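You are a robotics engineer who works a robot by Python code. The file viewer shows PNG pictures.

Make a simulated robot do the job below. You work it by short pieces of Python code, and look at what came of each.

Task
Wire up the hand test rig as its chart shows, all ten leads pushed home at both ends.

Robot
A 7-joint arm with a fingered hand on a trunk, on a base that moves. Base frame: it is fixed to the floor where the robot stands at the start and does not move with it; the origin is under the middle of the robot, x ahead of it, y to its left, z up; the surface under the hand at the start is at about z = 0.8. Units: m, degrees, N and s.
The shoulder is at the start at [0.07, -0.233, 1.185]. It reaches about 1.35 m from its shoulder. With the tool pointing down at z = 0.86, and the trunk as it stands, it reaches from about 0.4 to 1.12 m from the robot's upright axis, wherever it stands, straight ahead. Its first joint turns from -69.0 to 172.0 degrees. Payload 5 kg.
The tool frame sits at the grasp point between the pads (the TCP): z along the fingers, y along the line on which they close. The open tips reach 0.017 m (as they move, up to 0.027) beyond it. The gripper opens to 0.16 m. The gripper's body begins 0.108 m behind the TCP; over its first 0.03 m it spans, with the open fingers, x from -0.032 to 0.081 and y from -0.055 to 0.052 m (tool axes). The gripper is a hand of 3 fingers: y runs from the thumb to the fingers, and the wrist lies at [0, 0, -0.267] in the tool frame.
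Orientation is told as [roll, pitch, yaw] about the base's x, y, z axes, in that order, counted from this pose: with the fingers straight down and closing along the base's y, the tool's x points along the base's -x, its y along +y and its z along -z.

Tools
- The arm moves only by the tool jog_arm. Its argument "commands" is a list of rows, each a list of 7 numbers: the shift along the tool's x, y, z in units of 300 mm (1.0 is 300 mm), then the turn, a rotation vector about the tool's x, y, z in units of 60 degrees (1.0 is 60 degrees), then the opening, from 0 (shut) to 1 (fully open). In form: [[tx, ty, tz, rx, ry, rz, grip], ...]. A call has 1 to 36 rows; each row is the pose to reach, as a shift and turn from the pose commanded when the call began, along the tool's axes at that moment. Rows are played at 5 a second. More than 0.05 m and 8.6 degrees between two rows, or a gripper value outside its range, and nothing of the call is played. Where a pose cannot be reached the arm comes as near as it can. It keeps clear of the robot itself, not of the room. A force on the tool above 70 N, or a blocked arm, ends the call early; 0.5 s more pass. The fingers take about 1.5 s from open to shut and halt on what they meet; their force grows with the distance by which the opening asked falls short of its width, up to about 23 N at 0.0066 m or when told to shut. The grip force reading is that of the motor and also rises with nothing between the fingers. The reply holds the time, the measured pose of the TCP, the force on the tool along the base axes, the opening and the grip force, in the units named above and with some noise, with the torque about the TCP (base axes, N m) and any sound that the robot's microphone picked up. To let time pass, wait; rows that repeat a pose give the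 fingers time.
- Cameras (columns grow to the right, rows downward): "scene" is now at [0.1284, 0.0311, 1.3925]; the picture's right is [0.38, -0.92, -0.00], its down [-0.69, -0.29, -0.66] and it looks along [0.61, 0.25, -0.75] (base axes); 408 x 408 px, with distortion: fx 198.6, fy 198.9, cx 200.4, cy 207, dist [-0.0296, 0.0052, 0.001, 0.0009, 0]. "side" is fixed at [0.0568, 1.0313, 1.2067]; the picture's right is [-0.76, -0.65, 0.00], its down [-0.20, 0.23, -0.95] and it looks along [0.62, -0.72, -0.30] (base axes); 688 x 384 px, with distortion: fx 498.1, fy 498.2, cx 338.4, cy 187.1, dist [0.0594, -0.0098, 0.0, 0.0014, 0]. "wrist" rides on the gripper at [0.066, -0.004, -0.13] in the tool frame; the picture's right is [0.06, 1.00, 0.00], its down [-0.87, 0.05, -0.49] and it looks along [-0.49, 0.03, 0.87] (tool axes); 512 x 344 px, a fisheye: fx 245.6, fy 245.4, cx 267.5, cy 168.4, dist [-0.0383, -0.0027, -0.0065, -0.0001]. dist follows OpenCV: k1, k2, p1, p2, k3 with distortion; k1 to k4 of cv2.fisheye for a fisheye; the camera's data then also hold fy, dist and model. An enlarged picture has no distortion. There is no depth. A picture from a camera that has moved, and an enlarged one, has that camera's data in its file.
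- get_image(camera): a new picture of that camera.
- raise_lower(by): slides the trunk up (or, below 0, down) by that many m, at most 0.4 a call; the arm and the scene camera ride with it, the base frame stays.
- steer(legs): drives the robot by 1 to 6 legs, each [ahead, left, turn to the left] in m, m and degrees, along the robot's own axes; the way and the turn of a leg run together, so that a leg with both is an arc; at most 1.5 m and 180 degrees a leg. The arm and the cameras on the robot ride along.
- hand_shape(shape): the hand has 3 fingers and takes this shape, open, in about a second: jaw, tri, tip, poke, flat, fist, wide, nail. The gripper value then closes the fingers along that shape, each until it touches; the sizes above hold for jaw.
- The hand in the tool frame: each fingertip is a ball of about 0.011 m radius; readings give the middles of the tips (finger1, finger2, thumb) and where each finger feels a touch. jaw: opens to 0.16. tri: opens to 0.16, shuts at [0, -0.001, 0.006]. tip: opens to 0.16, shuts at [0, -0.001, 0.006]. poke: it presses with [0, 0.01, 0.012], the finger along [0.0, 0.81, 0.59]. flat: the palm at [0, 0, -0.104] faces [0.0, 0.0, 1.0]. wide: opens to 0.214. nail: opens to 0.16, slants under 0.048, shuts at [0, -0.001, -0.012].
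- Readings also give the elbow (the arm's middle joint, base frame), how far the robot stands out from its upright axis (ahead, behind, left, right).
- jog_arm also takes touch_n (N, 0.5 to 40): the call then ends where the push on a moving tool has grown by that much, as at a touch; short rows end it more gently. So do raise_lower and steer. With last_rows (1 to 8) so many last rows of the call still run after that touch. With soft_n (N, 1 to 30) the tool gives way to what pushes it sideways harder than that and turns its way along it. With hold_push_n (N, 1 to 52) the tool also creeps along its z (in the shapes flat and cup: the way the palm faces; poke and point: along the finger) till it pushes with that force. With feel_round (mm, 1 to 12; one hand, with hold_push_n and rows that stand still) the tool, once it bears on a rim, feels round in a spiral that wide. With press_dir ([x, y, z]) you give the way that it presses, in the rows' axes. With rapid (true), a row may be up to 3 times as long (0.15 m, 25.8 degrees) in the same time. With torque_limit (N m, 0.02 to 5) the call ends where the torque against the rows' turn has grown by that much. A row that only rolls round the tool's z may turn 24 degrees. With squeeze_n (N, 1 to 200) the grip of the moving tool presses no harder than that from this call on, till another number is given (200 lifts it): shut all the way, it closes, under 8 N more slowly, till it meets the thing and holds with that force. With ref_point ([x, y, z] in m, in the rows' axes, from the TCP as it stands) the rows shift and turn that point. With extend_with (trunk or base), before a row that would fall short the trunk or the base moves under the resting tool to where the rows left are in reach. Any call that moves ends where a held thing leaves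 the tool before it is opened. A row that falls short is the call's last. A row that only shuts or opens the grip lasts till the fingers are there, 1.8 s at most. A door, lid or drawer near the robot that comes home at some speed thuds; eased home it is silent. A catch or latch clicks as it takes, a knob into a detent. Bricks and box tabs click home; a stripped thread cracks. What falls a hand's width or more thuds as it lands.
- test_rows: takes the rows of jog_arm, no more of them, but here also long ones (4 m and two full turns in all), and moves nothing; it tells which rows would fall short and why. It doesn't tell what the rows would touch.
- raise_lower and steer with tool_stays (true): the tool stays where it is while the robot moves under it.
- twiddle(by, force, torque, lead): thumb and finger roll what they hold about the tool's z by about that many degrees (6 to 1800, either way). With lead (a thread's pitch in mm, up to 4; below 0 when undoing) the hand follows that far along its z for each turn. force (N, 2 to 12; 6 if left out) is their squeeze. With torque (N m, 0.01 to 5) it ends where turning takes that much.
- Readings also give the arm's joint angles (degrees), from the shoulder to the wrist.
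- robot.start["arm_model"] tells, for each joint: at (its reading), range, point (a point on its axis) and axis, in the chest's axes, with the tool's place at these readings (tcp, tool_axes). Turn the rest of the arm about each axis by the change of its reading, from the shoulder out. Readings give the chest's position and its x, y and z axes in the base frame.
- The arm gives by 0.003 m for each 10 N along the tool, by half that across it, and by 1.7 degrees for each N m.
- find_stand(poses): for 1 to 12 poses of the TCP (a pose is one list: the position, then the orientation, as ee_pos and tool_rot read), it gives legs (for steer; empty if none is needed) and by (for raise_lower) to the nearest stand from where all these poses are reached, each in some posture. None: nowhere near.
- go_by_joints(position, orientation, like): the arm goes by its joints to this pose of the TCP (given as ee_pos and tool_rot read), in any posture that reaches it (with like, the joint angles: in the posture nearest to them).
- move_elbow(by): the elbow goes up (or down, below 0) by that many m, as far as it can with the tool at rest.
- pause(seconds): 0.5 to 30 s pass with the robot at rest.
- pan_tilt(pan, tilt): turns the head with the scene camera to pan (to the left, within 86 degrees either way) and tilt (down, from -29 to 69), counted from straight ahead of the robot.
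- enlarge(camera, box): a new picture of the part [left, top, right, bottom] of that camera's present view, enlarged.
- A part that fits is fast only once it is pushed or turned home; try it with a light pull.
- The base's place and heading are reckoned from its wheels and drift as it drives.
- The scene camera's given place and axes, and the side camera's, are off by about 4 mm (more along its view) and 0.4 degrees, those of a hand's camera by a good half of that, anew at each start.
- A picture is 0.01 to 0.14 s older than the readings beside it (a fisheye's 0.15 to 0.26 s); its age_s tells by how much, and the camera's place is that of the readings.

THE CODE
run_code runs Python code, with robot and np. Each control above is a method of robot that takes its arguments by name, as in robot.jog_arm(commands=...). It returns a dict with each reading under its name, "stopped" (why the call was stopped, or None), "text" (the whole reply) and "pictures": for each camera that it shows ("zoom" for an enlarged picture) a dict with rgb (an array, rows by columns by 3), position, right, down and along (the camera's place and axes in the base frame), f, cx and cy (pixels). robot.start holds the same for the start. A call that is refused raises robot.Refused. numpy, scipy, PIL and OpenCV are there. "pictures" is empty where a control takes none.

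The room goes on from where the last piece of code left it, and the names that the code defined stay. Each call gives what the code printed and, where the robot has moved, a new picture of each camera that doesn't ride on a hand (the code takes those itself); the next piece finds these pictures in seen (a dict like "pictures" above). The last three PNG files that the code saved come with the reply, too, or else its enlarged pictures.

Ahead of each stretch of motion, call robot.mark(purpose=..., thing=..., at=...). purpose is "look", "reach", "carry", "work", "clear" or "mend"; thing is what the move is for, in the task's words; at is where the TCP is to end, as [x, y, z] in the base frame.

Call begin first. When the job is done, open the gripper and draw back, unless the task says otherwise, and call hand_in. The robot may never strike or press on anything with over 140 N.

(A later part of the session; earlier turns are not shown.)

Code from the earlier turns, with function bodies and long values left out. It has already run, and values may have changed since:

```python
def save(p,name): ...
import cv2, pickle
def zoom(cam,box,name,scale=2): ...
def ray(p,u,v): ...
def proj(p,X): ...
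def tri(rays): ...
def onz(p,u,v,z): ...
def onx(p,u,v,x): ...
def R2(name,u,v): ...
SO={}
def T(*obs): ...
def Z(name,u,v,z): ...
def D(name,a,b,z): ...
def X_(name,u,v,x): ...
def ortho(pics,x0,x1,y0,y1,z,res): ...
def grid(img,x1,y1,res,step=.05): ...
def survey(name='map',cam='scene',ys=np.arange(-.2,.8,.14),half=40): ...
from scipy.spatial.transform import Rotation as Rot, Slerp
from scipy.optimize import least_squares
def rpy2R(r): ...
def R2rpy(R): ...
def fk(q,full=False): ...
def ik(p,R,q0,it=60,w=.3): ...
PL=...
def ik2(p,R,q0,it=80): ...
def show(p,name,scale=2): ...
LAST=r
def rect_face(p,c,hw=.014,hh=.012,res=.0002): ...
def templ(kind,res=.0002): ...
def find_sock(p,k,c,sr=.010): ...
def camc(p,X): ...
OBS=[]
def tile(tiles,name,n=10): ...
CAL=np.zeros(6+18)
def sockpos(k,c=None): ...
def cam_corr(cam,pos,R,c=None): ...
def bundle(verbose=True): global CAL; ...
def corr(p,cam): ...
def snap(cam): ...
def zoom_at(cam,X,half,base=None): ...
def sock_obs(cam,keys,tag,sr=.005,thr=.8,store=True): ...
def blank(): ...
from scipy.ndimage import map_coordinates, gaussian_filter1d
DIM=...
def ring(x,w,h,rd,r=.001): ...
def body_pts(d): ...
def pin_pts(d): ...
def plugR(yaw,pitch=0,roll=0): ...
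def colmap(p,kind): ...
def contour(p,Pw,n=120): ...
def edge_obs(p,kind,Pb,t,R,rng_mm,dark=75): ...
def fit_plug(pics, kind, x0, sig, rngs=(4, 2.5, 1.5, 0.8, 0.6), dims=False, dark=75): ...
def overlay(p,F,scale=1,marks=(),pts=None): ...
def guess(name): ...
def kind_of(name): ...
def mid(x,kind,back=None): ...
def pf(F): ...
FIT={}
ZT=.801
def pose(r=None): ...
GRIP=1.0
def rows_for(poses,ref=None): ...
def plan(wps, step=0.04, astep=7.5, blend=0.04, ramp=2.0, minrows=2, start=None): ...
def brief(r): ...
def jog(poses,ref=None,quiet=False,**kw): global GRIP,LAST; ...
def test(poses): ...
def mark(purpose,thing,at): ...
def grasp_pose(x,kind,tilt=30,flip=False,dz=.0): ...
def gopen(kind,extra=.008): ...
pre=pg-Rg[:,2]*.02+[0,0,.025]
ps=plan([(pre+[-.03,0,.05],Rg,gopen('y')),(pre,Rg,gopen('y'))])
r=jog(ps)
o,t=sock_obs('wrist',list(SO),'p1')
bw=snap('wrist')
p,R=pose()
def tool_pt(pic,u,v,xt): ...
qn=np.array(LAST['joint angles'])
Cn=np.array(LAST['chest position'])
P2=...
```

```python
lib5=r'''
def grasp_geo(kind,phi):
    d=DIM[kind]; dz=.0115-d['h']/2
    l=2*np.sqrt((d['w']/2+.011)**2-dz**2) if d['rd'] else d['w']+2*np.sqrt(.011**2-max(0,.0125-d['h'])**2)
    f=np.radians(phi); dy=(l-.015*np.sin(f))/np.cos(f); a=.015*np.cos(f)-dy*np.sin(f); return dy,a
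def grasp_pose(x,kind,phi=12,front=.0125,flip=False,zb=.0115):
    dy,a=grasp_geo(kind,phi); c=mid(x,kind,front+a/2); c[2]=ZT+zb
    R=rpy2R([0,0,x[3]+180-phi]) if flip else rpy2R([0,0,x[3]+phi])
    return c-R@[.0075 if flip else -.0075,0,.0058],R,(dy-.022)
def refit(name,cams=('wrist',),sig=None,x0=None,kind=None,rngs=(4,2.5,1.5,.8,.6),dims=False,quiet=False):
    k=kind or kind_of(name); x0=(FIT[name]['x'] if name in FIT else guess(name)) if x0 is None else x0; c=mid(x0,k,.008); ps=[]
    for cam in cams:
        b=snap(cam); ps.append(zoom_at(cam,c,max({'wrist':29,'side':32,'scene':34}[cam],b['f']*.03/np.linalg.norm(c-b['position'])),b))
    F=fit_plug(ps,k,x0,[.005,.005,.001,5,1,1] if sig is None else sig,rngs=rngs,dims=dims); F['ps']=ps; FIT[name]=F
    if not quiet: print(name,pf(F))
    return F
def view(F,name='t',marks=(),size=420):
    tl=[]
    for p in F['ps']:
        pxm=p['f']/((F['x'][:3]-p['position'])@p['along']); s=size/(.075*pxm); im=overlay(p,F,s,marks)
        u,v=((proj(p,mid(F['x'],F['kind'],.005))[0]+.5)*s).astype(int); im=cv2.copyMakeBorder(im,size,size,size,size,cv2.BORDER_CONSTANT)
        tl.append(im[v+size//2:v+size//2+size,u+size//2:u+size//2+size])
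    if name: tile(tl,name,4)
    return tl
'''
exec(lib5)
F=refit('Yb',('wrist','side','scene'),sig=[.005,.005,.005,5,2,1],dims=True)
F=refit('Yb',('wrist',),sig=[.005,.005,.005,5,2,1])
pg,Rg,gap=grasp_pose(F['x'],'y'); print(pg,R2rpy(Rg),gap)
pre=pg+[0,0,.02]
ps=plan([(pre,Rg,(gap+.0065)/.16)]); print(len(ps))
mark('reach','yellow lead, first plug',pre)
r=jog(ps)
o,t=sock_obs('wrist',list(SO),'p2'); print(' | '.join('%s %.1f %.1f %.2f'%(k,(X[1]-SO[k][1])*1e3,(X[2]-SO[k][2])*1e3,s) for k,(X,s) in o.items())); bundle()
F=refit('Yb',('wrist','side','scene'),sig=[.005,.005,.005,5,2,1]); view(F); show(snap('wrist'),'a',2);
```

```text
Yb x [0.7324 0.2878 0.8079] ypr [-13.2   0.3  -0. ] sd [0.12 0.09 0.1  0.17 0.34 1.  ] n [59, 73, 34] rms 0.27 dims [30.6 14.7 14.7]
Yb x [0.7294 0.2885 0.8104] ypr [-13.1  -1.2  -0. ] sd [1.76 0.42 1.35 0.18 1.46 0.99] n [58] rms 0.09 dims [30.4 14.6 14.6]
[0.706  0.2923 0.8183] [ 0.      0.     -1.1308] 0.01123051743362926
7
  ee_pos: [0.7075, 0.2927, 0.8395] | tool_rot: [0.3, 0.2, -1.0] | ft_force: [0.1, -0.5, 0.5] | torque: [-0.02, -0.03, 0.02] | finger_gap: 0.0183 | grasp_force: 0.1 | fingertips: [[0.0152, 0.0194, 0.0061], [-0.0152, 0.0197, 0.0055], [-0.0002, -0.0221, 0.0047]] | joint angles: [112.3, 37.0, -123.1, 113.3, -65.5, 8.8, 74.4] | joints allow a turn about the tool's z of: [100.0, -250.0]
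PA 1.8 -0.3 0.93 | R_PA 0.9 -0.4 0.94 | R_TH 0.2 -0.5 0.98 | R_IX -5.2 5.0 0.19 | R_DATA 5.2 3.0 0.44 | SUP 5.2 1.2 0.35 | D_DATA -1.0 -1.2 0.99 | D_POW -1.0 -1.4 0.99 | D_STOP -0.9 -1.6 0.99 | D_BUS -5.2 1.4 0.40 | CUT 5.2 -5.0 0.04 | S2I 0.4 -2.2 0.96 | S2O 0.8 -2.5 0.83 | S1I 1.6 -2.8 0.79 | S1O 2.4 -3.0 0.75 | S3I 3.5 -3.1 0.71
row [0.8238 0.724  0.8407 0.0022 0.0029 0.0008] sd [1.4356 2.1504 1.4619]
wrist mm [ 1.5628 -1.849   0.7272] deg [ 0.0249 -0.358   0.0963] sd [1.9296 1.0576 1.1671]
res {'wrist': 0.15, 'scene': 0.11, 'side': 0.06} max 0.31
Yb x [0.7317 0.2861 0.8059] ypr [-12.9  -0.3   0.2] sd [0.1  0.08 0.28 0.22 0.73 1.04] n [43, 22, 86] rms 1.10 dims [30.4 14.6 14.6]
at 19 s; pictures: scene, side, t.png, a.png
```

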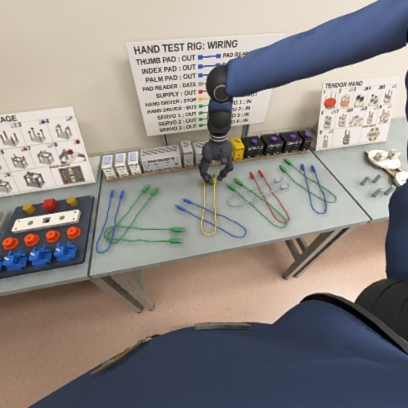

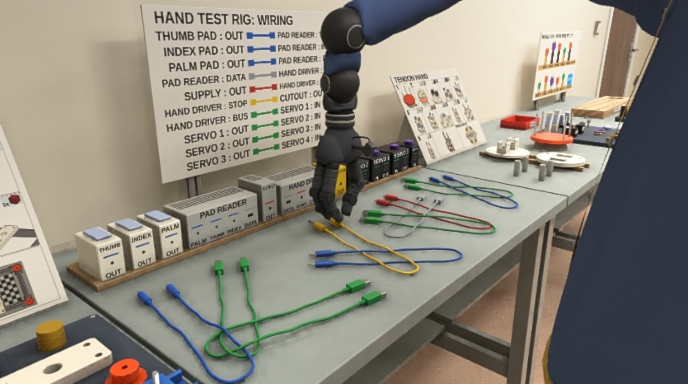

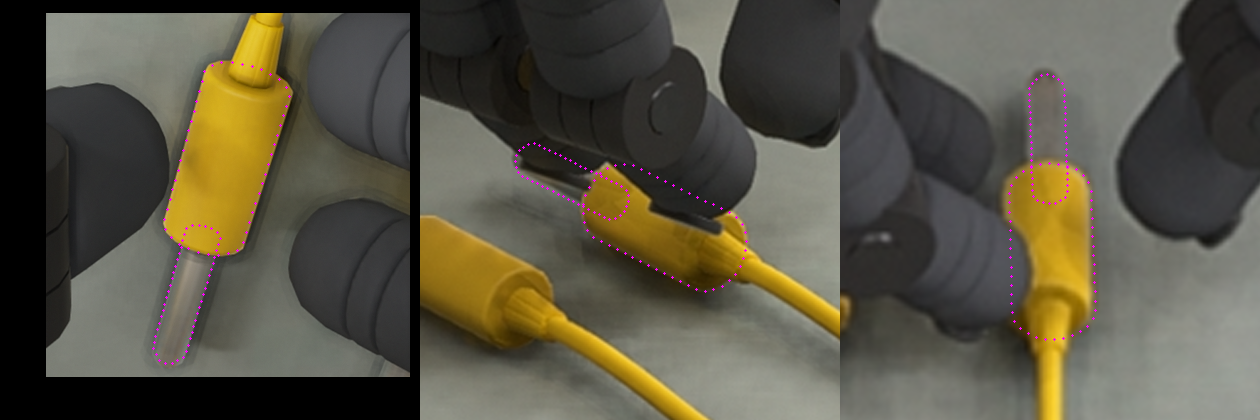

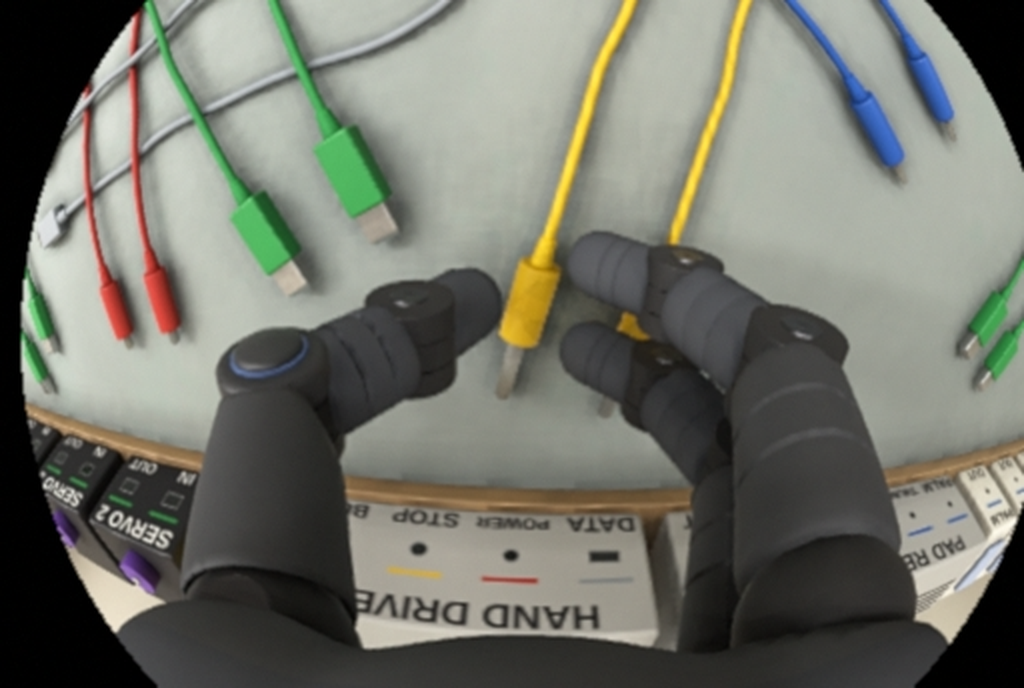

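```python
p,R=pose(); b=robot.get_image(camera='wrist'); print(b['text'],b['taken']); w=b['pictures']['wrist']; print(w['age_s'])
print('cam in tool',R.T@(w['position']-p),R.T@w['along'],R.T@w['right'])
w0=robot.start['pictures']['wrist']; p0,Ra=pose(robot.start); print('start',Ra.T@(w0['position']-p0),Ra.T@w0['along'],Ra.T@w0['right'])
for tag in ['p0','p1','p2']:
    o=[o for o in OBS if o['tag']==tag and o['cam']=='wrist'][0]; print(tag,o['pos'],o['R'][:,2])
print(w['position'],w['along'])
o,t=sock_obs('wrist',list(SO),'p2',store=False); print(' | '.join('%s %.1f %.1f %.2f'%(k,(X[1]-SO[k][1])*1e3,(X[2]-SO[k][2])*1e3,s) for k,(X,s) in o.items()))
for cams in [('wrist',),('side','scene')]: F=refit('Yb',cams,sig=[.005,.005,.005,5,.5,1])
for cams in [('side','scene')]: F=refit('Ya',cams,sig=[.005,.005,.005,5,.5,1])
print(fk(np.array(LAST['joint angles']))[0]@np.array(LAST['chest axes'])+LAST['chest position'],p)
blank()
```

```text
taken 
0.203
cam in tool [ 0.066  -0.0062 -0.1295] [-0.4909  0.0302  0.8707] [0.062  0.9981 0.0005]
start [ 0.0671 -0.0043 -0.1309] [-0.4921  0.0291  0.87  ] [0.0603 0.9981 0.0007]
p0 [0.3558 0.4308 1.2084] [ 0.4883  0.0337 -0.8721]
p1 [0.5814 0.3163 0.9412] [ 0.8441 -0.1693 -0.5087]
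p2 [0.6418 0.287  0.9692] [ 0.4884  0.0262 -0.8722]
[0.6418 0.287  0.9692] [ 0.4884  0.0262 -0.8722]
PA 1.6 0.2 0.93 | R_PA 1.0 0.1 0.94 | R_TH 0.5 0.1 0.97 | R_IX -5.2 5.0 0.18 | R_DATA 5.2 3.6 0.44 | SUP 5.2 2.4 0.30 | D_DATA -0.4 -0.4 0.99 | D_POW -0.2 -0.4 0.98 | D_STOP -0.1 -0.6 0.99 | D_BUS -5.2 1.2 0.42 | CUT 4.2 -5.0 0.05 | S2I 0.8 -1.0 0.96 | S2O 1.2 -1.2 0.95 | S1I 1.7 -1.4 0.80 | S1O 2.3 -1.6 0.77 | S3I 3.2 -1.7 0.73 | S3O -1.0 -1.4 0.09
Yb x [0.7307 0.2861 0.8075] ypr [-13.1  -0.2   0.2] sd [0.26 0.07 0.5  0.2  0.5  0.99] n [47] rms 0.08 dims [30.4 14.6 14.6]
Yb x [0.731  0.2869 0.807 ] ypr [-13.2   0.5   0.3] sd [0.15 0.14 0.31 0.36 0.8  1.  ] n [22, 72] rms 0.28 dims [30.4 14.6 14.6]
Ya x [0.739  0.3293 0.8071] ypr [-11.7   0.1   0.3] sd [0.12 0.14 0.1  0.34 0.32 1.  ] n [67, 45] rms 0.17 dims [30.4 14.6 14.6]
[0.7037 0.2917 0.8422] [0.7075 0.2927 0.8395]
at 19 s; pictures: z.png
```

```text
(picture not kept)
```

```python
lib6=r'''
CT=np.array([.0662,-.0060,-.1307])
_a=np.array([-.4915,.0297,.8704]);_r=np.array([.0612,.9981,.0006]);_a/=np.linalg.norm(_a);_r-=_a*(_a@_r);_r/=np.linalg.norm(_r)
RCT=np.array([_r,np.cross(_a,_r),_a]).T
def cpose():
    w=robot.get_image(camera='wrist')['pictures']['wrist']; Rc=Rot.from_matrix(np.array([w['right'],w['down'],w['along']]).T).as_matrix()
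    R=Rc@RCT.T; return np.array(w['position'])-R@CT,R
def pose(r=None):
    if r is None: return cpose()
    return np.array(r['ee_pos'],float),rpy2R(r['tool_rot'])
ZT=.800
def line(p1,R1,g,n,start=None):
    p0,Ra=pose() if start is None else start; sl=Slerp([0,1],Rot.from_matrix([Ra,R1]))
    return [(p0+(np.array(p1)-p0)*t,sl(t).as_matrix(),g) for t in np.arange(1,n+1)/n]
'''
exec(lib6)
F=refit('Yb',('wrist',),sig=[.005,.005,.0005,5,.3,1],x0=[.7308,.2861,.8073,-13,0,0])
pg,Rg,gap=grasp_pose(F['x'],'y'); p,R=pose(); print(p,R2rpy(R),pg,R2rpy(Rg))
mark('reach','yellow lead, first plug',pg)
ps=line(pg+[0,0,.009],Rg,GRIP,2)+line(pg-[0,0,.003],Rg,GRIP,4,start=(pg+[0,0,.009],Rg))
r=jog(ps,touch_n=2); p,R=pose(); print(p,R2rpy(R))
F=refit('Yb',('wrist',),sig=[.005,.005,.003,5,1,1]); F['ps'].append(zoom_at('side',p,32)); F['ps'].append(zoom_at('scene',p,34)); view(F)
```

```text
Yb x [0.7308 0.2861 0.8075] ypr [-13.2   0.    0.1] sd [0.2  0.07 0.38 0.2  0.3  0.99] n [47] rms 0.08 dims [30.4 14.6 14.6]
[0.7076 0.2926 0.8383] [ 0.3013  0.2378 -0.9549] [0.7073 0.2899 0.8173] [ 0.      0.     -1.1622]
  ee_pos: [0.7071, 0.29, 0.8182] | tool_rot: [-0.4, -0.2, -1.2] | ft_force: [-0.1, 0.7, 1.9] | torque: [-0.03, -0.01, -0.02] | finger_gap: 0.0182 | grasp_force: 0.0 | fingertips: [[0.0152, 0.0194, 0.0061], [-0.0152, 0.0197, 0.0055], [-0.0002, -0.0221, 0.0047]] | touch: [[0.019, 0.0187, 0.0188], -, [0.0026, -0.024, 0.0185]] | joint angles: [110.9, 36.6, -124.1, 113.0, -64.6, 6.7, 74.4] | joints allow a turn about the tool's z of: [100.0, -250.0] | stopped in row 6: the force on the tool changed by as much as was asked; the commanded pose now lies on the row's line, as far along as the tool got
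[0.7074 0.2905 0.8188] [-0.3374 -0.162  -1.0676]
Yb x [0.7316 0.2866 0.8075] ypr [-12.8   0.2   0.1] sd [0.76 0.08 1.15 1.03 0.99 1.  ] n [25] rms 0.14 dims [30.4 14.6 14.6]
at 21 s; pictures: scene, side, t.png
```

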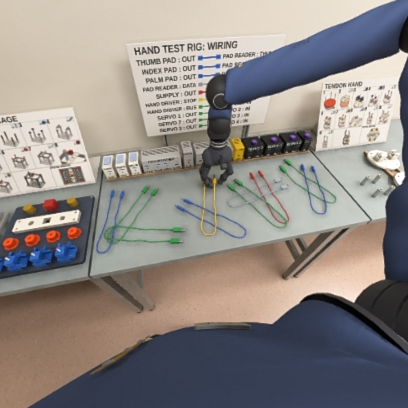

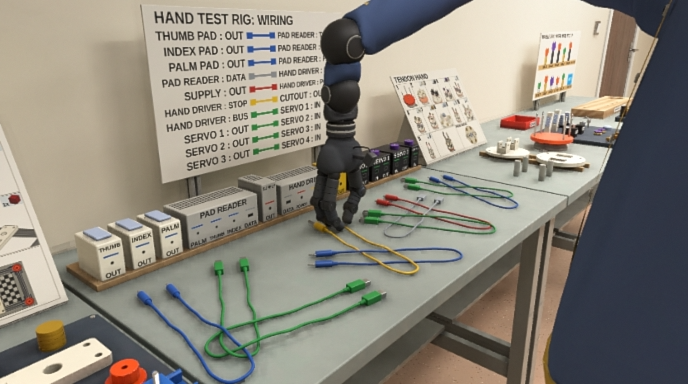

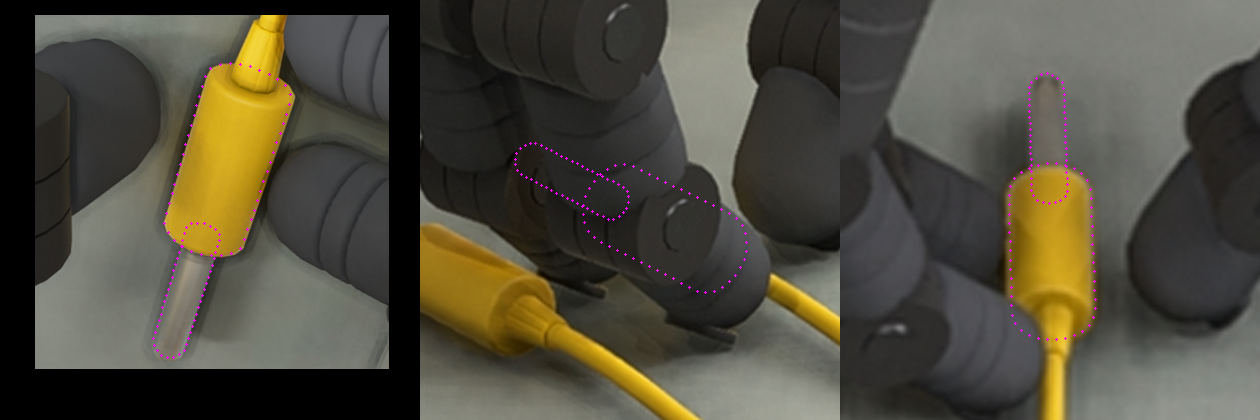

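```python
p,R=pose()
r=jog([(p+[0,0,.0003],R,0.0)]*2,squeeze_n=16); p,R=pose(); print(p,R2rpy(R))
F=refit('Yb',('wrist',),sig=[.005,.005,.003,10,3,1],dims=False); F['ps'].append(zoom_at('side',p,32)); F['ps'].append(zoom_at('scene',p,34)); view(F,size=500)
```

```text
ee_pos: [0.7072, 0.2903, 0.8182] | tool_rot: [-0.3, -0.3, -1.2] | ft_force: [-1.1, -0.6, 2.3] | torque: [-0.05, -0.02, -0.04] | finger_gap: 0.0067 | grasp_force: 16.0 | fingertips: [[0.0144, 0.0139, 0.0064], [-0.0153, 0.0143, 0.0057], [-0.0003, -0.0163, 0.0055]] | touch: [[0.0144, 0.0055, 0.0103], [-0.0139, 0.0067, 0.0093], [0.0002, -0.0101, 0.0117]] | joint angles: [110.9, 36.6, -124.1, 113.0, -64.6, 6.8, 74.4] | joints allow a turn about the tool's z of: [100.0, -250.0]
[0.7075 0.2907 0.8188] [-0.3116 -0.1535 -1.0736]
Yb x [0.7313 0.2842 0.8077] ypr [-11.1   0.5   0.1] sd [0.97 0.13 1.45 1.19 2.57 1.  ] n [26] rms 0.35 dims [30.4 14.6 14.6]
at 22 s; pictures: scene, side, t.png
```

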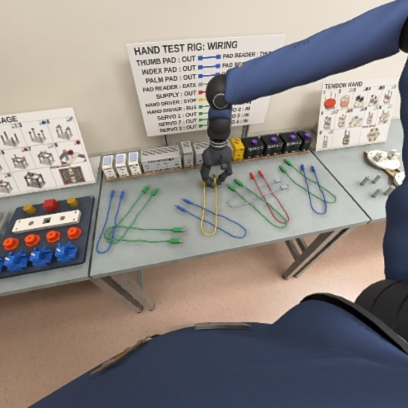

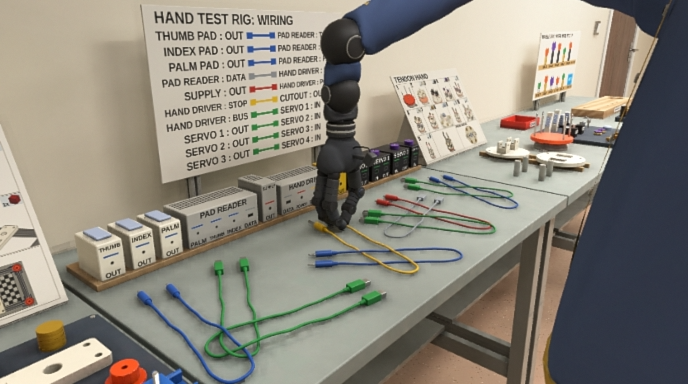

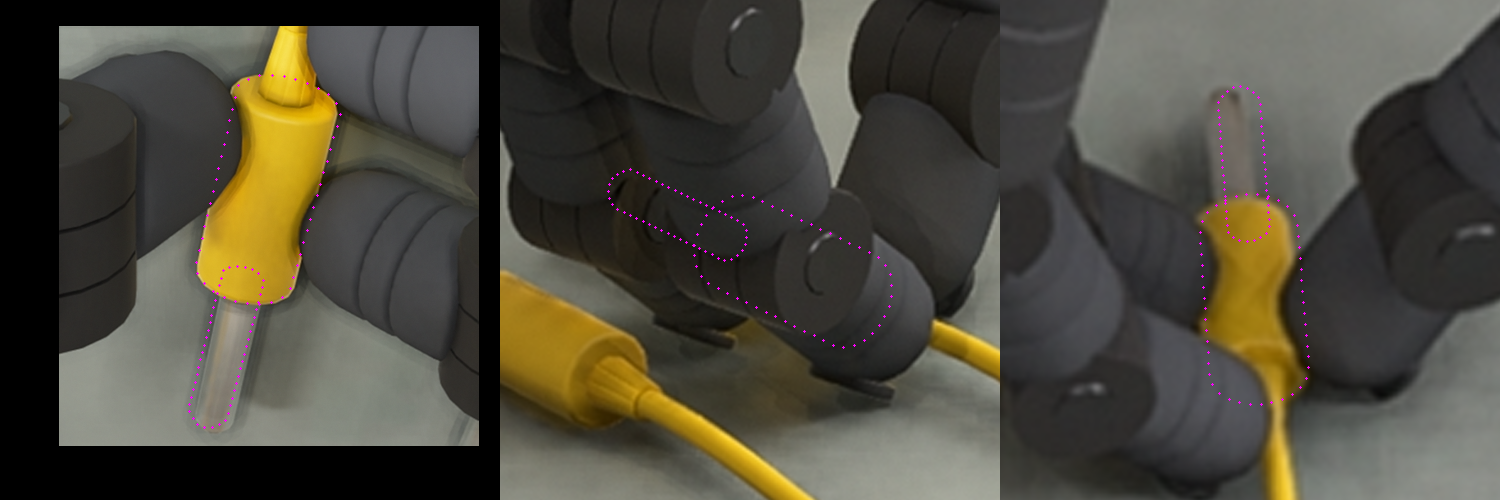

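```python
def to_tool(x,p,R): return R.T@(x[:3]-p), R.T@plugR(*x[3:])
def from_tool(H,p,R):
    e=Rot.from_matrix(R@H[1]).as_euler('xyz',degrees=True); return np.r_[p+R@H[0],e[2],-e[1],e[0]]
def ins_pose(H,k,kind,gapx,off=(0,0),ypr=(0,0,0)):
    # tool pose that puts the pin's tip gapx before the socket k, square to the face
    Rp=plugR(np.degrees(CAL[3])+ypr[0],ypr[1],ypr[2]); R=Rp@H[1].T
    tip=SO[k]+plugR(np.degrees(CAL[3]))@[-gapx,off[0],off[1]]; return tip-Rp[:,0]*DIM[kind]['pl']-R@H[0],R
p,R=pose(); Pg=(p,R); PIC_G=F['ps']
H=to_tool(np.array([.7313,.2842,.8075,-10.3,0,0]),p,R); print(H[0])
pi,Ri=ins_pose(H,'CUT','y',.010); print(pi,R2rpy(Ri))
ps=plan([(p+[0,0,.035],R,0),(pi+[-.04,0.01,.012],Ri,0),(pi,Ri,0)],step=.028,blend=.03); ps.append(ps[-1]); print(len(ps))
mark('carry','yellow lead, first plug, to CUTOUT OUT',pi)
r=jog(ps); p,R=pose(); print(p,R2rpy(R))
bw=snap('wrist'); x=from_tool(H,p,R)
show(zoom_at('wrist',x[:3]+[.008,0,0],70,bw),'a',2); show(zoom_at('scene',x[:3],34),'b',2); show(zoom_at('side',x[:3],(57,32)),'c',1.5);
```

```text
[-0.0239 -0.0058  0.0114]
[0.7625 0.1493 0.8503] [-0.3028 -0.1787  9.3584]
11
  ee_pos: [0.7608, 0.1493, 0.8492] | tool_rot: [-0.6, -0.2, 8.8] | ft_force: [-0.3, 0.5, 0.7] | torque: [0.01, 0.0, -0.02] | finger_gap: 0.0053 | grasp_force: 16.4 | fingertips: [[0.0144, 0.0139, 0.0064], [-0.0143, 0.0135, 0.0075], [-0.0003, -0.0131, 0.0037]] | touch: [[0.0142, 0.0058, 0.0096], [-0.0142, 0.0066, 0.0087], [-0.0012, -0.0049, 0.0086]] | joint angles: [114.5, 45.5, -127.2, 104.8, -67.7, 10.7, 47.4] | joints allow a turn about the tool's z of: [130.0, -220.0]
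[0.7609 0.15   0.8483] [-0.5925 -0.1535  8.7886]
at 26 s; pictures: scene, side, a.png, b.png, c.png
```

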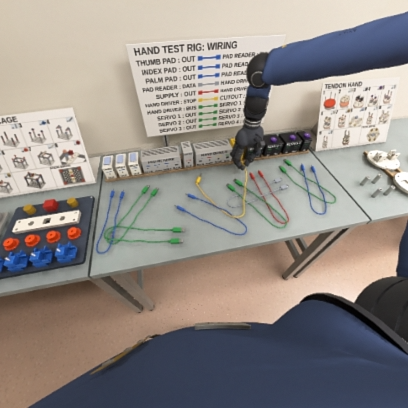

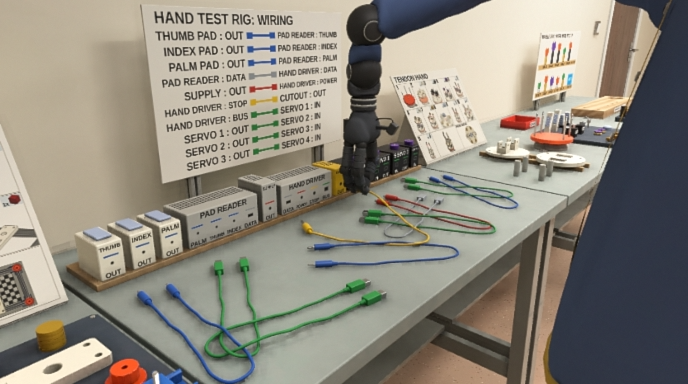

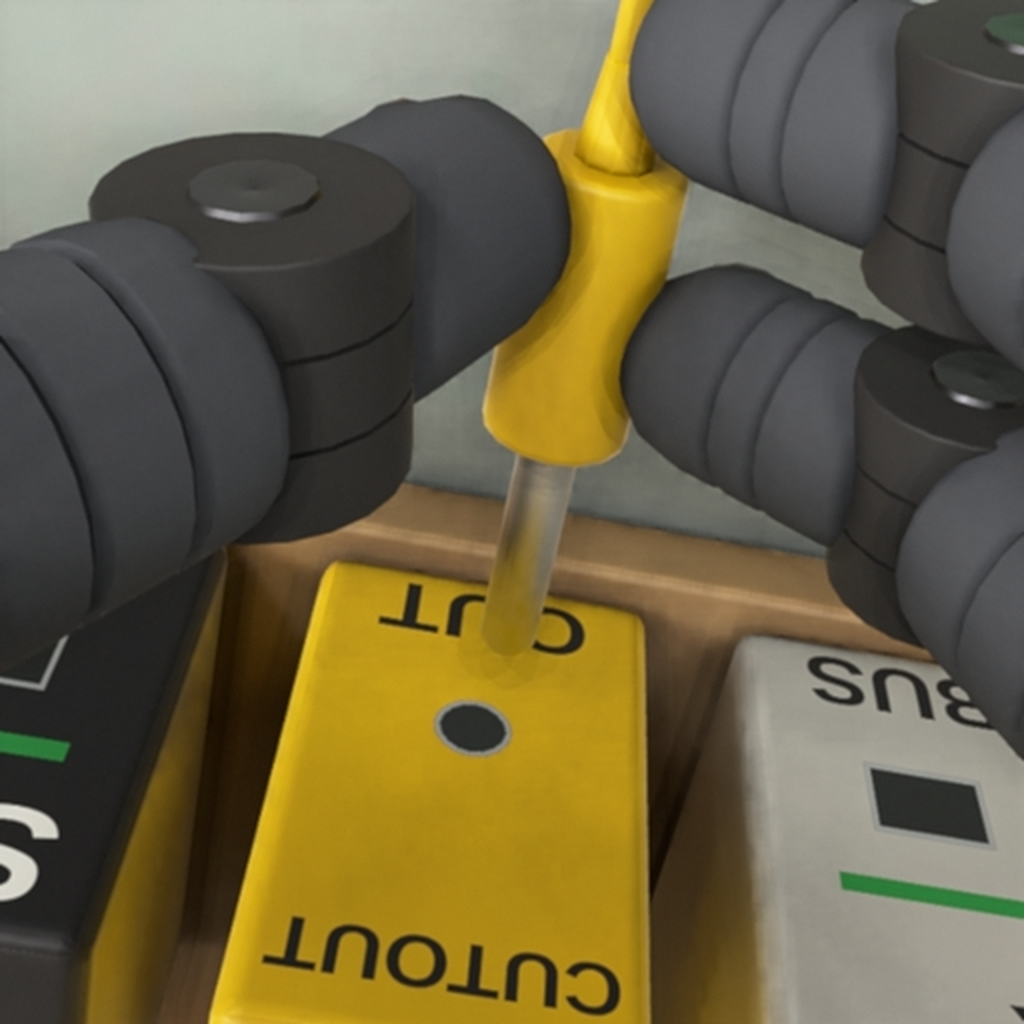

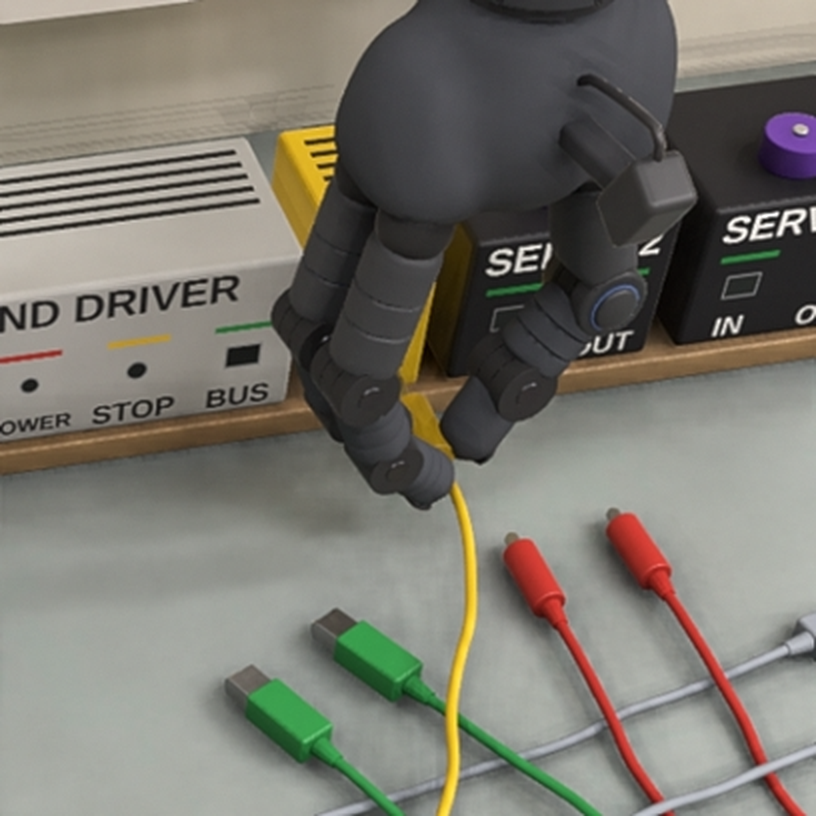

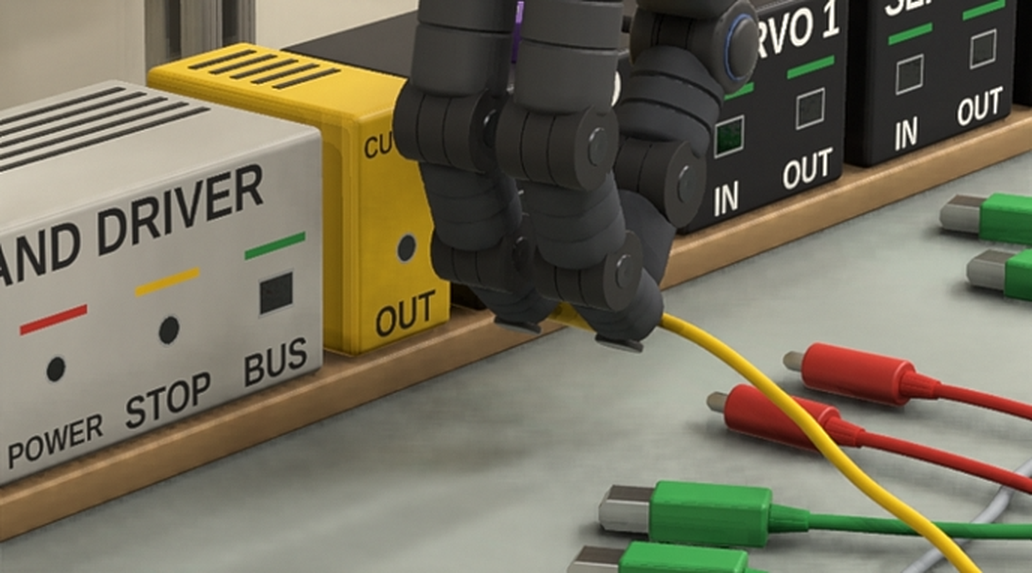

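```python
lib7=r'''
def isfinger(b): return (b[2]-b[1]>-1.5 and np.ptp(b)<22 and b.max()<135) or b.max()<38
def prep(p,kind):
    if 'gr' not in p: p['gr']=cv2.GaussianBlur(np.asarray(p['rgb']).astype(np.float32),(0,0),.6)
    if 'cm'+kind not in p: p['cm'+kind]=cv2.GaussianBlur(colmap(p,kind),(0,0),1.5 if kind=='e' else .6)
def samp(p,xy): return np.stack([map_coordinates(p['gr'][...,ch],[xy[:,1],xy[:,0]],order=1) for ch in range(3)],1)
def hand_caps(tips=None,pr=None):
    p,R=pr or pose(); T=np.array(tips if tips is not None else LAST['fingertips']); C=[]
    for t in T:
        s=np.sign(t[1]); a=t; b=t+[0,s*.0128,-.0246]; c=b+[0,s*(.015 if s>0 else .022),-.035]; e=c+[0,-s*.005,-.05]
        C+=[(p+R@a,p+R@b,.0112),(p+R@b,p+R@c,.0135),(p+R@c,p+R@e,.015)]
    return C
def occluded(p,X,caps,m=.0006):
    o=p['position']; d=X-o; L=np.linalg.norm(d); d=d/L
    for a,b,r in caps:
        Q=a+(b-a)*np.linspace(0,1,8)[:,None]; s=np.clip((Q-o)@d,0,L+.004)
        if np.min(np.linalg.norm(o+s[:,None]*d-Q,axis=1))<r+m: return True
    return False
def edge_obs(p,kind,Pb,t,R,rng_mm,caps=None,grad=False,hide=None,n_=120):
    Pw=Pb@R.T+t; i0,i1,f,c,n=contour(p,Pw,n_); pxmm=p['f']/((t-p['position'])@p['along'])*1e-3; prep(p,kind)
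    m=p['cm'+kind]; rr=max(3,rng_mm*pxmm); ss=np.arange(-rr-5,rr+5.01,.5); out=[]; H,W=m.shape
    for j in range(len(c)):
        xy=c[j]+ss[:,None]*n[j]; Xb=Pb[i0[j]]*(1-f[j])+Pb[i1[j]]*f[j]
        if xy.min()<0 or xy[:,0].max()>W-1 or xy[:,1].max()>H-1: continue
        if hide is not None and cv2.pointPolygonTest(hide,(float(c[j][0]),float(c[j][1])),True)>-.6*pxmm: continue
        if caps is not None and occluded(p,R@Xb+t,caps): continue
        if grad:
            pr=samp(p,xy); g=np.linalg.norm(gaussian_filter1d(pr,2,axis=0,order=1),axis=1); g0=g.copy(); g=g*np.exp(-.5*(ss/rr)**2); g[:9]=0; g[-10:]=0; k=int(g.argmax())
            if g0[k]<1.2 or k<=9 or k>=len(ss)-11: continue
            den=g0[k-1]-2*g0[k]+g0[k+1]; e=ss[k]+(np.clip(.5*(g0[k-1]-g0[k+1])/den,-1,1)*.5 if den<0 else 0)
        else:
            v=map_coordinates(m,[xy[:,1],xy[:,0]],order=1); k=np.where((v[:-1]>=.5)&(v[1:]<.5))[0]; k=k[(k>=9)&(k<len(ss)-10)]
            if not len(k): continue
            k=k[np.argmin(np.abs(ss[k]))]
            if v[k-8]<.55 or v[k+9]>.42: continue
            prof=samp(p,xy[k-8:k+10]); a,b=prof[:2].mean(0),prof[-2:].mean(0)
            if isfinger(b): continue
            w=(prof-a)@(b-a)/((b-a)@(b-a)); e=ss[k-8]-.25+.5*np.sum(1-np.clip(w,0,1))
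        out.append((Xb,c[j]+e*n[j],n[j],pxmm))
    return out
def fit_plug(pics,kind,x0,sig,rngs=(4,2.5,1.5,.8,.6),dims=False,caps=None,pin=(),clicks=(),xs=None,piv=0.):
    x0=np.array(x0,float); x=x0.copy() if xs is None else np.array(xs,float); d=DIM[kind]; Pb=body_pts(d); Pp=pin_pts(d); sc=np.ones(4); sig=np.array(sig,float)
    S=lambda z:(np.array([z[0],z[1],z[1] if d['rd'] else z[2]]),np.array([z[3],1,1]))
    for rg in rngs:
        R=plugR(*x[3:]); sb,sp=S(sc); E=[]
        for i,p in enumerate(pics):
            e=edge_obs(p,kind,Pb*sb,x[:3],R,rg,caps,grad=(kind=='e'))
            if len(e)>2: E.append((i,0,[np.array(a) for a in zip(*e)]))
            if i in pin and rg<=1.5:
                hull=cv2.convexHull(proj(p,(Pb*sb)@R.T+x[:3]).astype(np.float32)); e=edge_obs(p,kind,Pp*sp,x[:3],R,rg*.8,caps,True,hull,60)
                if len(e)>2: E.append((i,1,[np.array(a) for a in zip(*e)]))
        s0=S(sc)
        def res(z):
            s=S(z[6:]); R=plugR(*z[3:6]); o=[]
            for i,w,e in E:
                uv=proj(pics[i],(e[0]/s0[w]*s[w])@R.T+z[:3]); o.append(np.sum((uv-e[1])*e[2],1)/(.08*e[3]+.3)/(2 if w else 1.5)/(1 if i==0 else 2))
            for i,Xb,uv in clicks: o.append((proj(pics[i],R@Xb+z[:3])[0]-uv)/.7)
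            dx=z[:6]-x0; dx[:3]-=piv*(R[:,0]-plugR(*x0[3:])[:,0])
            return np.r_[np.concatenate(o) if o else [],dx/sig,(z[6:]-1)/(.1 if dims else 1e-4)]
        s=least_squares(res,np.r_[x,sc],loss='cauchy' if rg<2 else 'soft_l1',f_scale=1.5,x_scale=[.001]*3+[2]*3+[.03]*4); x=s.x[:6]; sc=s.x[6:]
    C=np.linalg.pinv(s.jac.T@s.jac); r=res(s.x)[:-10]
    return dict(x=x,sd=np.sqrt(np.diag(C))[:6],C=C,n=[(i,w,len(e[0])) for i,w,e in E],rms=float(np.median(np.abs(r))) if len(r) else 9,dims=S(sc)[0]*[d['L'],d['w'],d['h']],pl=sc[3]*d['pl'],E=E,kind=kind,ps=pics)
def pf(F): return 'x %s ypr %s sd %s n %s rms %.2f dims %s pl %.1f'%(np.round(F['x'][:3],4),np.round(F['x'][3:],1),np.round(F['sd']*[1e3,1e3,1e3,1,1,1],2),F['n'],F['rms'],np.round(F['dims']*1e3,1),F['pl']*1e3)
def pics_at(c,cams,r=.04):
    ps=[]
    for cam in cams:
        b=snap(cam); ps.append(zoom_at(cam,c,max({'wrist':29,'side':32,'scene':34}[cam],b['f']*r/np.linalg.norm(c-b['position'])*(.85 if cam=='wrist' else 1)),b))
    return ps
def refit(name,cams=('wrist',),sig=None,x0=None,kind=None,quiet=False,**kw):
    k=kind or kind_of(name); x0=(FIT[name]['x'] if name in FIT else guess(name)) if x0 is None else np.array(x0,float)
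    ps=pics_at(mid(x0,k,(DIM[k]['L']-DIM[k]['pl'])/2),cams,(DIM[k]['L']+DIM[k]['pl'])/2+.012)
    F=fit_plug(ps,k,x0,[.005,.005,.001,5,1,1] if sig is None else sig,caps=hand_caps(),**kw); FIT[name]=F
    if not quiet: print(name,pf(F))
    return F
def view(F,name='t',marks=(),size=420,span=.07):
    tl=[]; d=DIM[F['kind']]
    for i,p in enumerate(F['ps']):
        pxm=p['f']/((F['x'][:3]-p['position'])@p['along']); s=size/(span*pxm); im=overlay(p,F,s,marks)
        for j,w,e in F['E']:
            if j==i:
                for u,v in (e[1]+.5)*s-.5: cv2.circle(im,(int(round(u)),int(round(v))),1,(255,255,255),-1)
        u,v=((proj(p,mid(F['x'],F['kind'],(d['L']-d['pl'])/2-.004))[0]+.5)*s).astype(int); im=cv2.copyMakeBorder(im,size,size,size,size,cv2.BORDER_CONSTANT)
        tl.append(im[v+size//2:v+size//2+size,u+size//2:u+size//2+size])
    if name: tile(tl,name,4)
    return tl
def tipof(F): return F['x'][:3]+plugR(*F['x'][3:])[:,0]*DIM[F['kind']]['pl']
'''
exec(lib7)
o,t=sock_obs('wrist',list(SO),'p3'); print(' | '.join('%s %.1f %.1f %.2f'%(k,(X[1]-SO[k][1])*1e3,(X[2]-SO[k][2])*1e3,s) for k,(X,s) in o.items() if s>.7)); bundle()
p,R=pose(); x=from_tool(H,p,R); print('pred',x)
F=refit('Yb',('wrist','scene','side'),x0=x,sig=[.003,.003,.003,6,8,1],pin=(0,),piv=.017); view(F,size=520,marks=[SO['CUT']]); print('tip-sock',(tipof(F)-SO['CUT'])*1e3, 'in tool',to_tool(F['x'],p,R)[0])
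F2=refit('tmp',('wrist',),kind='y',x0=x,sig=[.003,.003,.003,6,8,1],pin=(0,),piv=.017)
MAP=survey(ys=np.arange(-.15,.8,.14))
```

```text
R_TH -5.2 0.8 0.85 | R_IX -5.1 0.9 0.92 | R_DATA -4.2 0.9 0.94 | SUP -3.0 1.0 0.98 | D_BUS -0.2 1.1 0.99 | CUT 0.5 1.1 0.98 | S1I 1.9 1.0 0.96 | S1O 2.0 0.8 0.97
row [0.8223 0.7278 0.8409 0.0052 0.0027 0.0011] sd [1.0341 1.8723 1.5088]
wrist mm [ 3.94   -1.7013 -0.1567] deg [ 0.0778 -0.2067 -0.0445] sd [1.9103 1.0506 1.0676]
res {'wrist': 0.14, 'scene': 0.11, 'side': 0.06} max 0.29
pred [ 0.7854  0.1477  0.837  -0.445   0.0311 -0.2819]
Yb x [0.7846 0.1521 0.8384] ypr [ 0.9  3.  -0.1] sd [0.19 0.04 0.27 0.14 0.37 1.02] n [(0, 0, 40), (0, 1, 45), (1, 0, 3), (2, 0, 4)] rms 0.35 dims [30.4 14.6 14.6] pl 28.0
tip-sock [-12.7658   1.321    0.5446] in tool [-0.0237 -0.0014  0.0099]
tmp x [0.7843 0.152  0.8389] ypr [ 0.9  2.6 -0.1] sd [0.26 0.05 0.37 0.13 0.42 1.01] n [(0, 0, 40), (0, 1, 44)] rms 0.36 dims [30.4 14.6 14.6] pl 28.0
at 30 s; pictures: t.png, map.png
```

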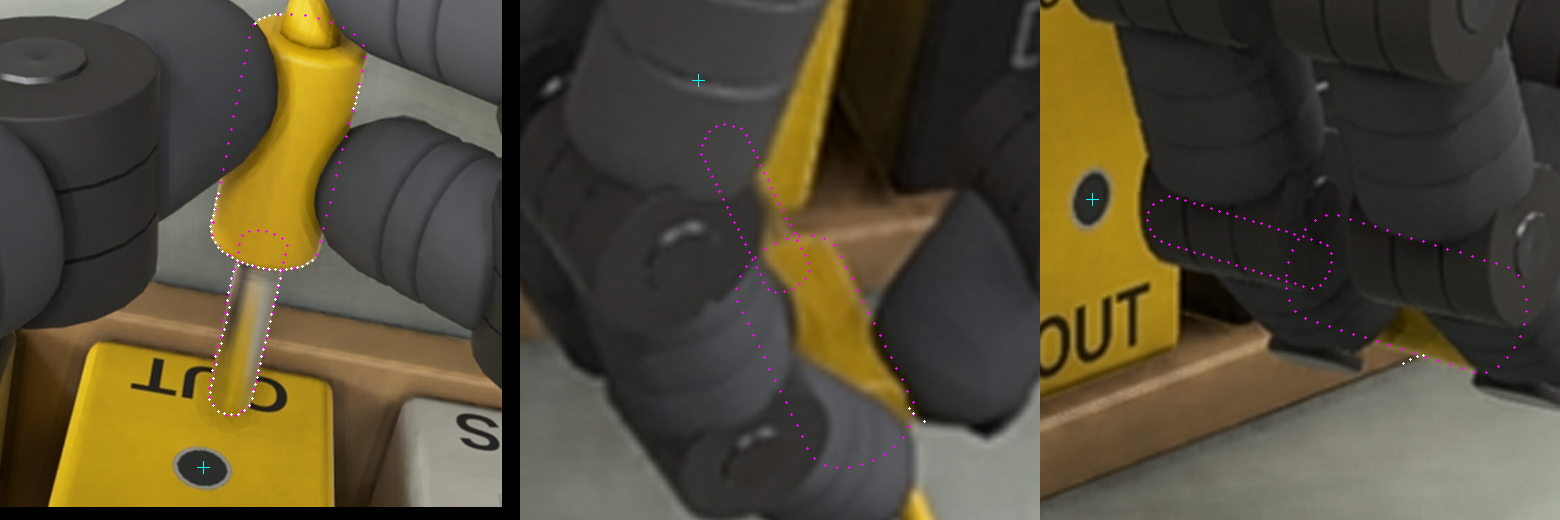

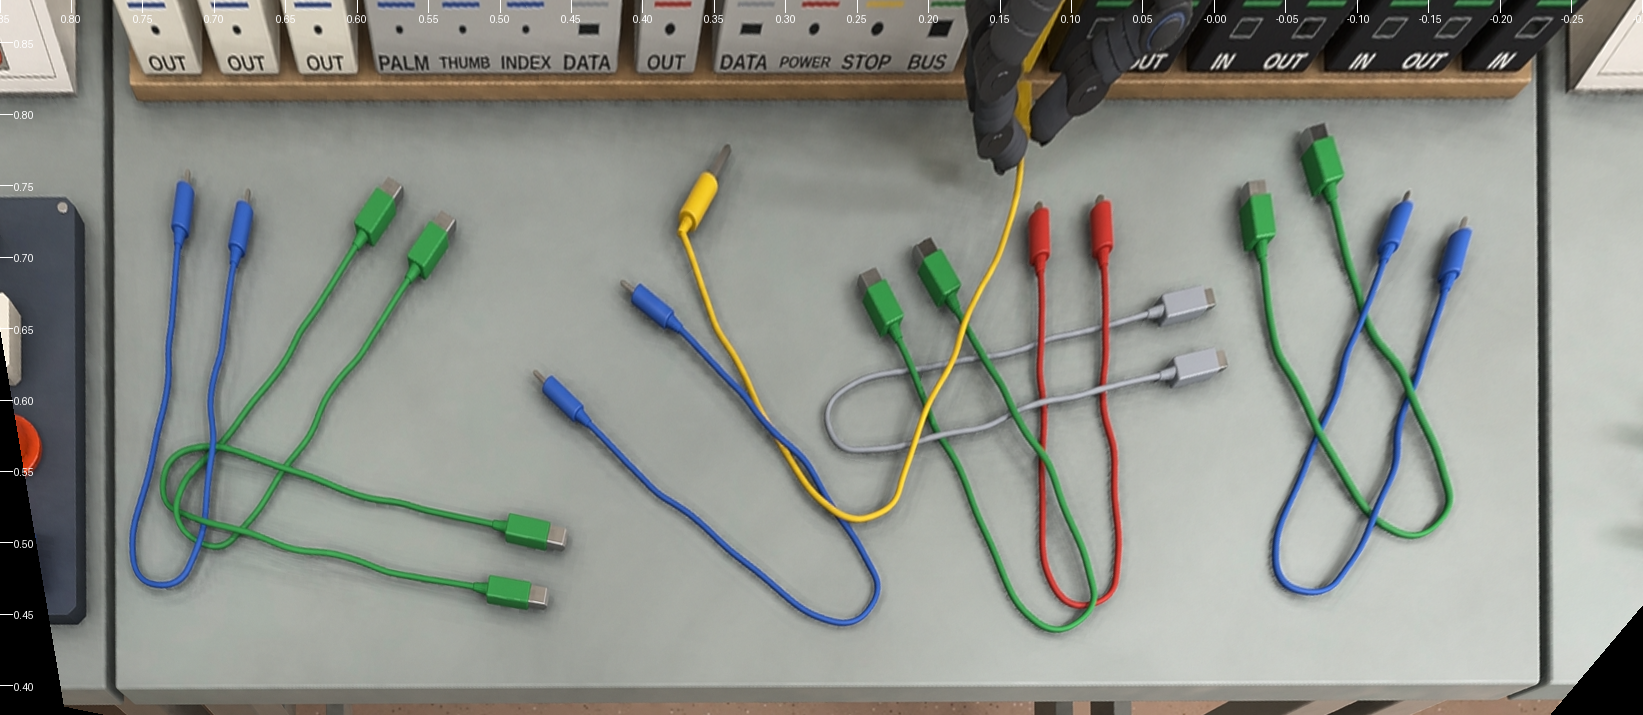

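```python
def bundle_test(tsig=(.0003,.001),fs=1e-6,ss=1e-6,msig=.002):
    tags=sorted({o['tag'] for o in OBS if o['cam']=='wrist'}); nt=len(tags); ks=list(SO)
    pri=np.r_[1,1,1,1,.002,.001, msig,.002,.003,[np.radians(.22)]*3, .004,.004,.006,[np.radians(.4)]*3, .05,.05,.05,[.05]*3]
    c0=np.zeros(24); c0[:3]=[.822,.724,.843]
    def res(x,det=False):
        c=x[:24]; out=[]
        for o in OBS:
            pos,R=cam_corr(o['cam'],o['pos'],o['R'],c); d=o['dir']
            if o['cam']=='wrist':
                e=x[25+6*tags.index(o['tag']):][:6]; pos=pos+e[:3]; R=Rot.from_rotvec(e[3:]).as_matrix()@R; d=d*[1+x[24],1+x[24],1]
            v=sockpos(o['k'],c)-pos; L=np.linalg.norm(v); out.append(np.cross(R@d,v)/(.00005+.0002*L if not det else 1))
        if det: return np.array(out)
        return np.r_[np.ravel(out),(c-c0)/pri,x[24]/fs,x[25:]/np.tile([tsig[0]]*3+[tsig[1]]*3,nt)]
    s=least_squares(res,np.r_[CAL,0,np.zeros(6*nt)],x_scale=.001); x=s.x; e=np.linalg.norm(res(x,True),axis=1)*1e3
    print('cost',round(s.cost,1),'row',x[:6],'mount',x[6:9]*1e3,np.degrees(x[9:12]),'fs',x[24])
    for i,t in enumerate(tags): print('   ',t,np.round(x[25+6*i:28+6*i]*1e3,2),np.round(np.degrees(x[28+6*i:31+6*i]),2),np.round([a for a,o in zip(e,OBS) if o['tag']==t and o['cam']=='wrist'],2))
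bundle_test((1e-5,1e-5)); bundle_test((.001,.003)); bundle_test((.001,.003),fs=.01,msig=.0005); blank()
```

```text
cost 517.2 row [0.8208 0.7296 0.8412 0.0075 0.0013 0.0027] mount [ 4.9277 -1.1957 -1.6183] [ 0.1628 -0.2119 -0.2134] fs 5.421801890803218e-10
    p0 [0.   0.01 0.  ] [ 0. -0.  0.] [0.5  0.33 0.38 0.35 0.37 0.09 0.25 0.08 0.13 0.03 0.06 0.05 0.14 0.17]
    p1 [-0.   -0.02 -0.01] [ 0.  0. -0.] [0.3  0.37 0.48 0.78 0.72 0.76 0.4  0.51 0.53 0.62 0.77]
    p2 [ 0.    0.   -0.01] [-0.  0. -0.] [1.5  1.08 0.77 0.74 0.75 0.56 0.78 1.14]
    p3 [-0.    0.01  0.02] [ 0. -0.  0.] [0.67 0.83 0.78 0.5  0.1  0.08 0.2  0.31]
cost 20.6 row [0.8238 0.7249 0.84   0.0044 0.0013 0.0002] mount [ 2.0273 -1.0986  1.0022] [ 0.0546 -0.3092 -0.0516] fs -3.4721927617352413e-10
    p0 [ 0.54 -0.16 -0.41] [ 0.04 -0.    0.05] [0.02 0.1  0.03 0.08 0.13 0.13 0.09 0.04 0.06 0.08 0.1  0.03 0.05 0.09]
    p1 [ 0.32 -0.99 -0.64] [0.03 0.06 0.07] [0.06 0.08 0.02 0.03 0.04 0.13 0.01 0.05 0.06 0.07 0.1 ]
    p2 [-0.02  2.06  0.4 ] [-0.34 -0.04 -0.25] [0.11 0.04 0.04 0.07 0.05 0.04 0.07 0.12]
    p3 [-0.76 -0.64  0.62] [0.07 0.01 0.08] [0.22 0.1  0.15 0.03 0.11 0.07 0.03 0.11]
cost 20.5 row [ 0.8242  0.7226  0.8389  0.0038  0.0009 -0.0001] mount [ 0.1658 -1.7622  0.6561] [ 0.0221 -0.3473 -0.0432] fs -0.004484631587748381
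    p0 [-0.05 -0.09  0.17] [ 0.05 -0.03  0.04] [0.02 0.09 0.03 0.08 0.14 0.13 0.08 0.04 0.05 0.09 0.1  0.03 0.05 0.09]
    p1 [ 0.55 -0.79 -0.78] [0.   0.07 0.03] [0.06 0.08 0.02 0.03 0.04 0.13 0.01 0.05 0.06 0.07 0.09]
    p2 [0.33 1.99 0.18] [-0.34 -0.04 -0.25] [0.11 0.04 0.04 0.07 0.05 0.04 0.07 0.12]
    p3 [-0.77 -0.74  0.42] [0.09 0.03 0.09] [0.22 0.1  0.15 0.03 0.11 0.07 0.03 0.11]
at 30 s; pictures: z.png
```

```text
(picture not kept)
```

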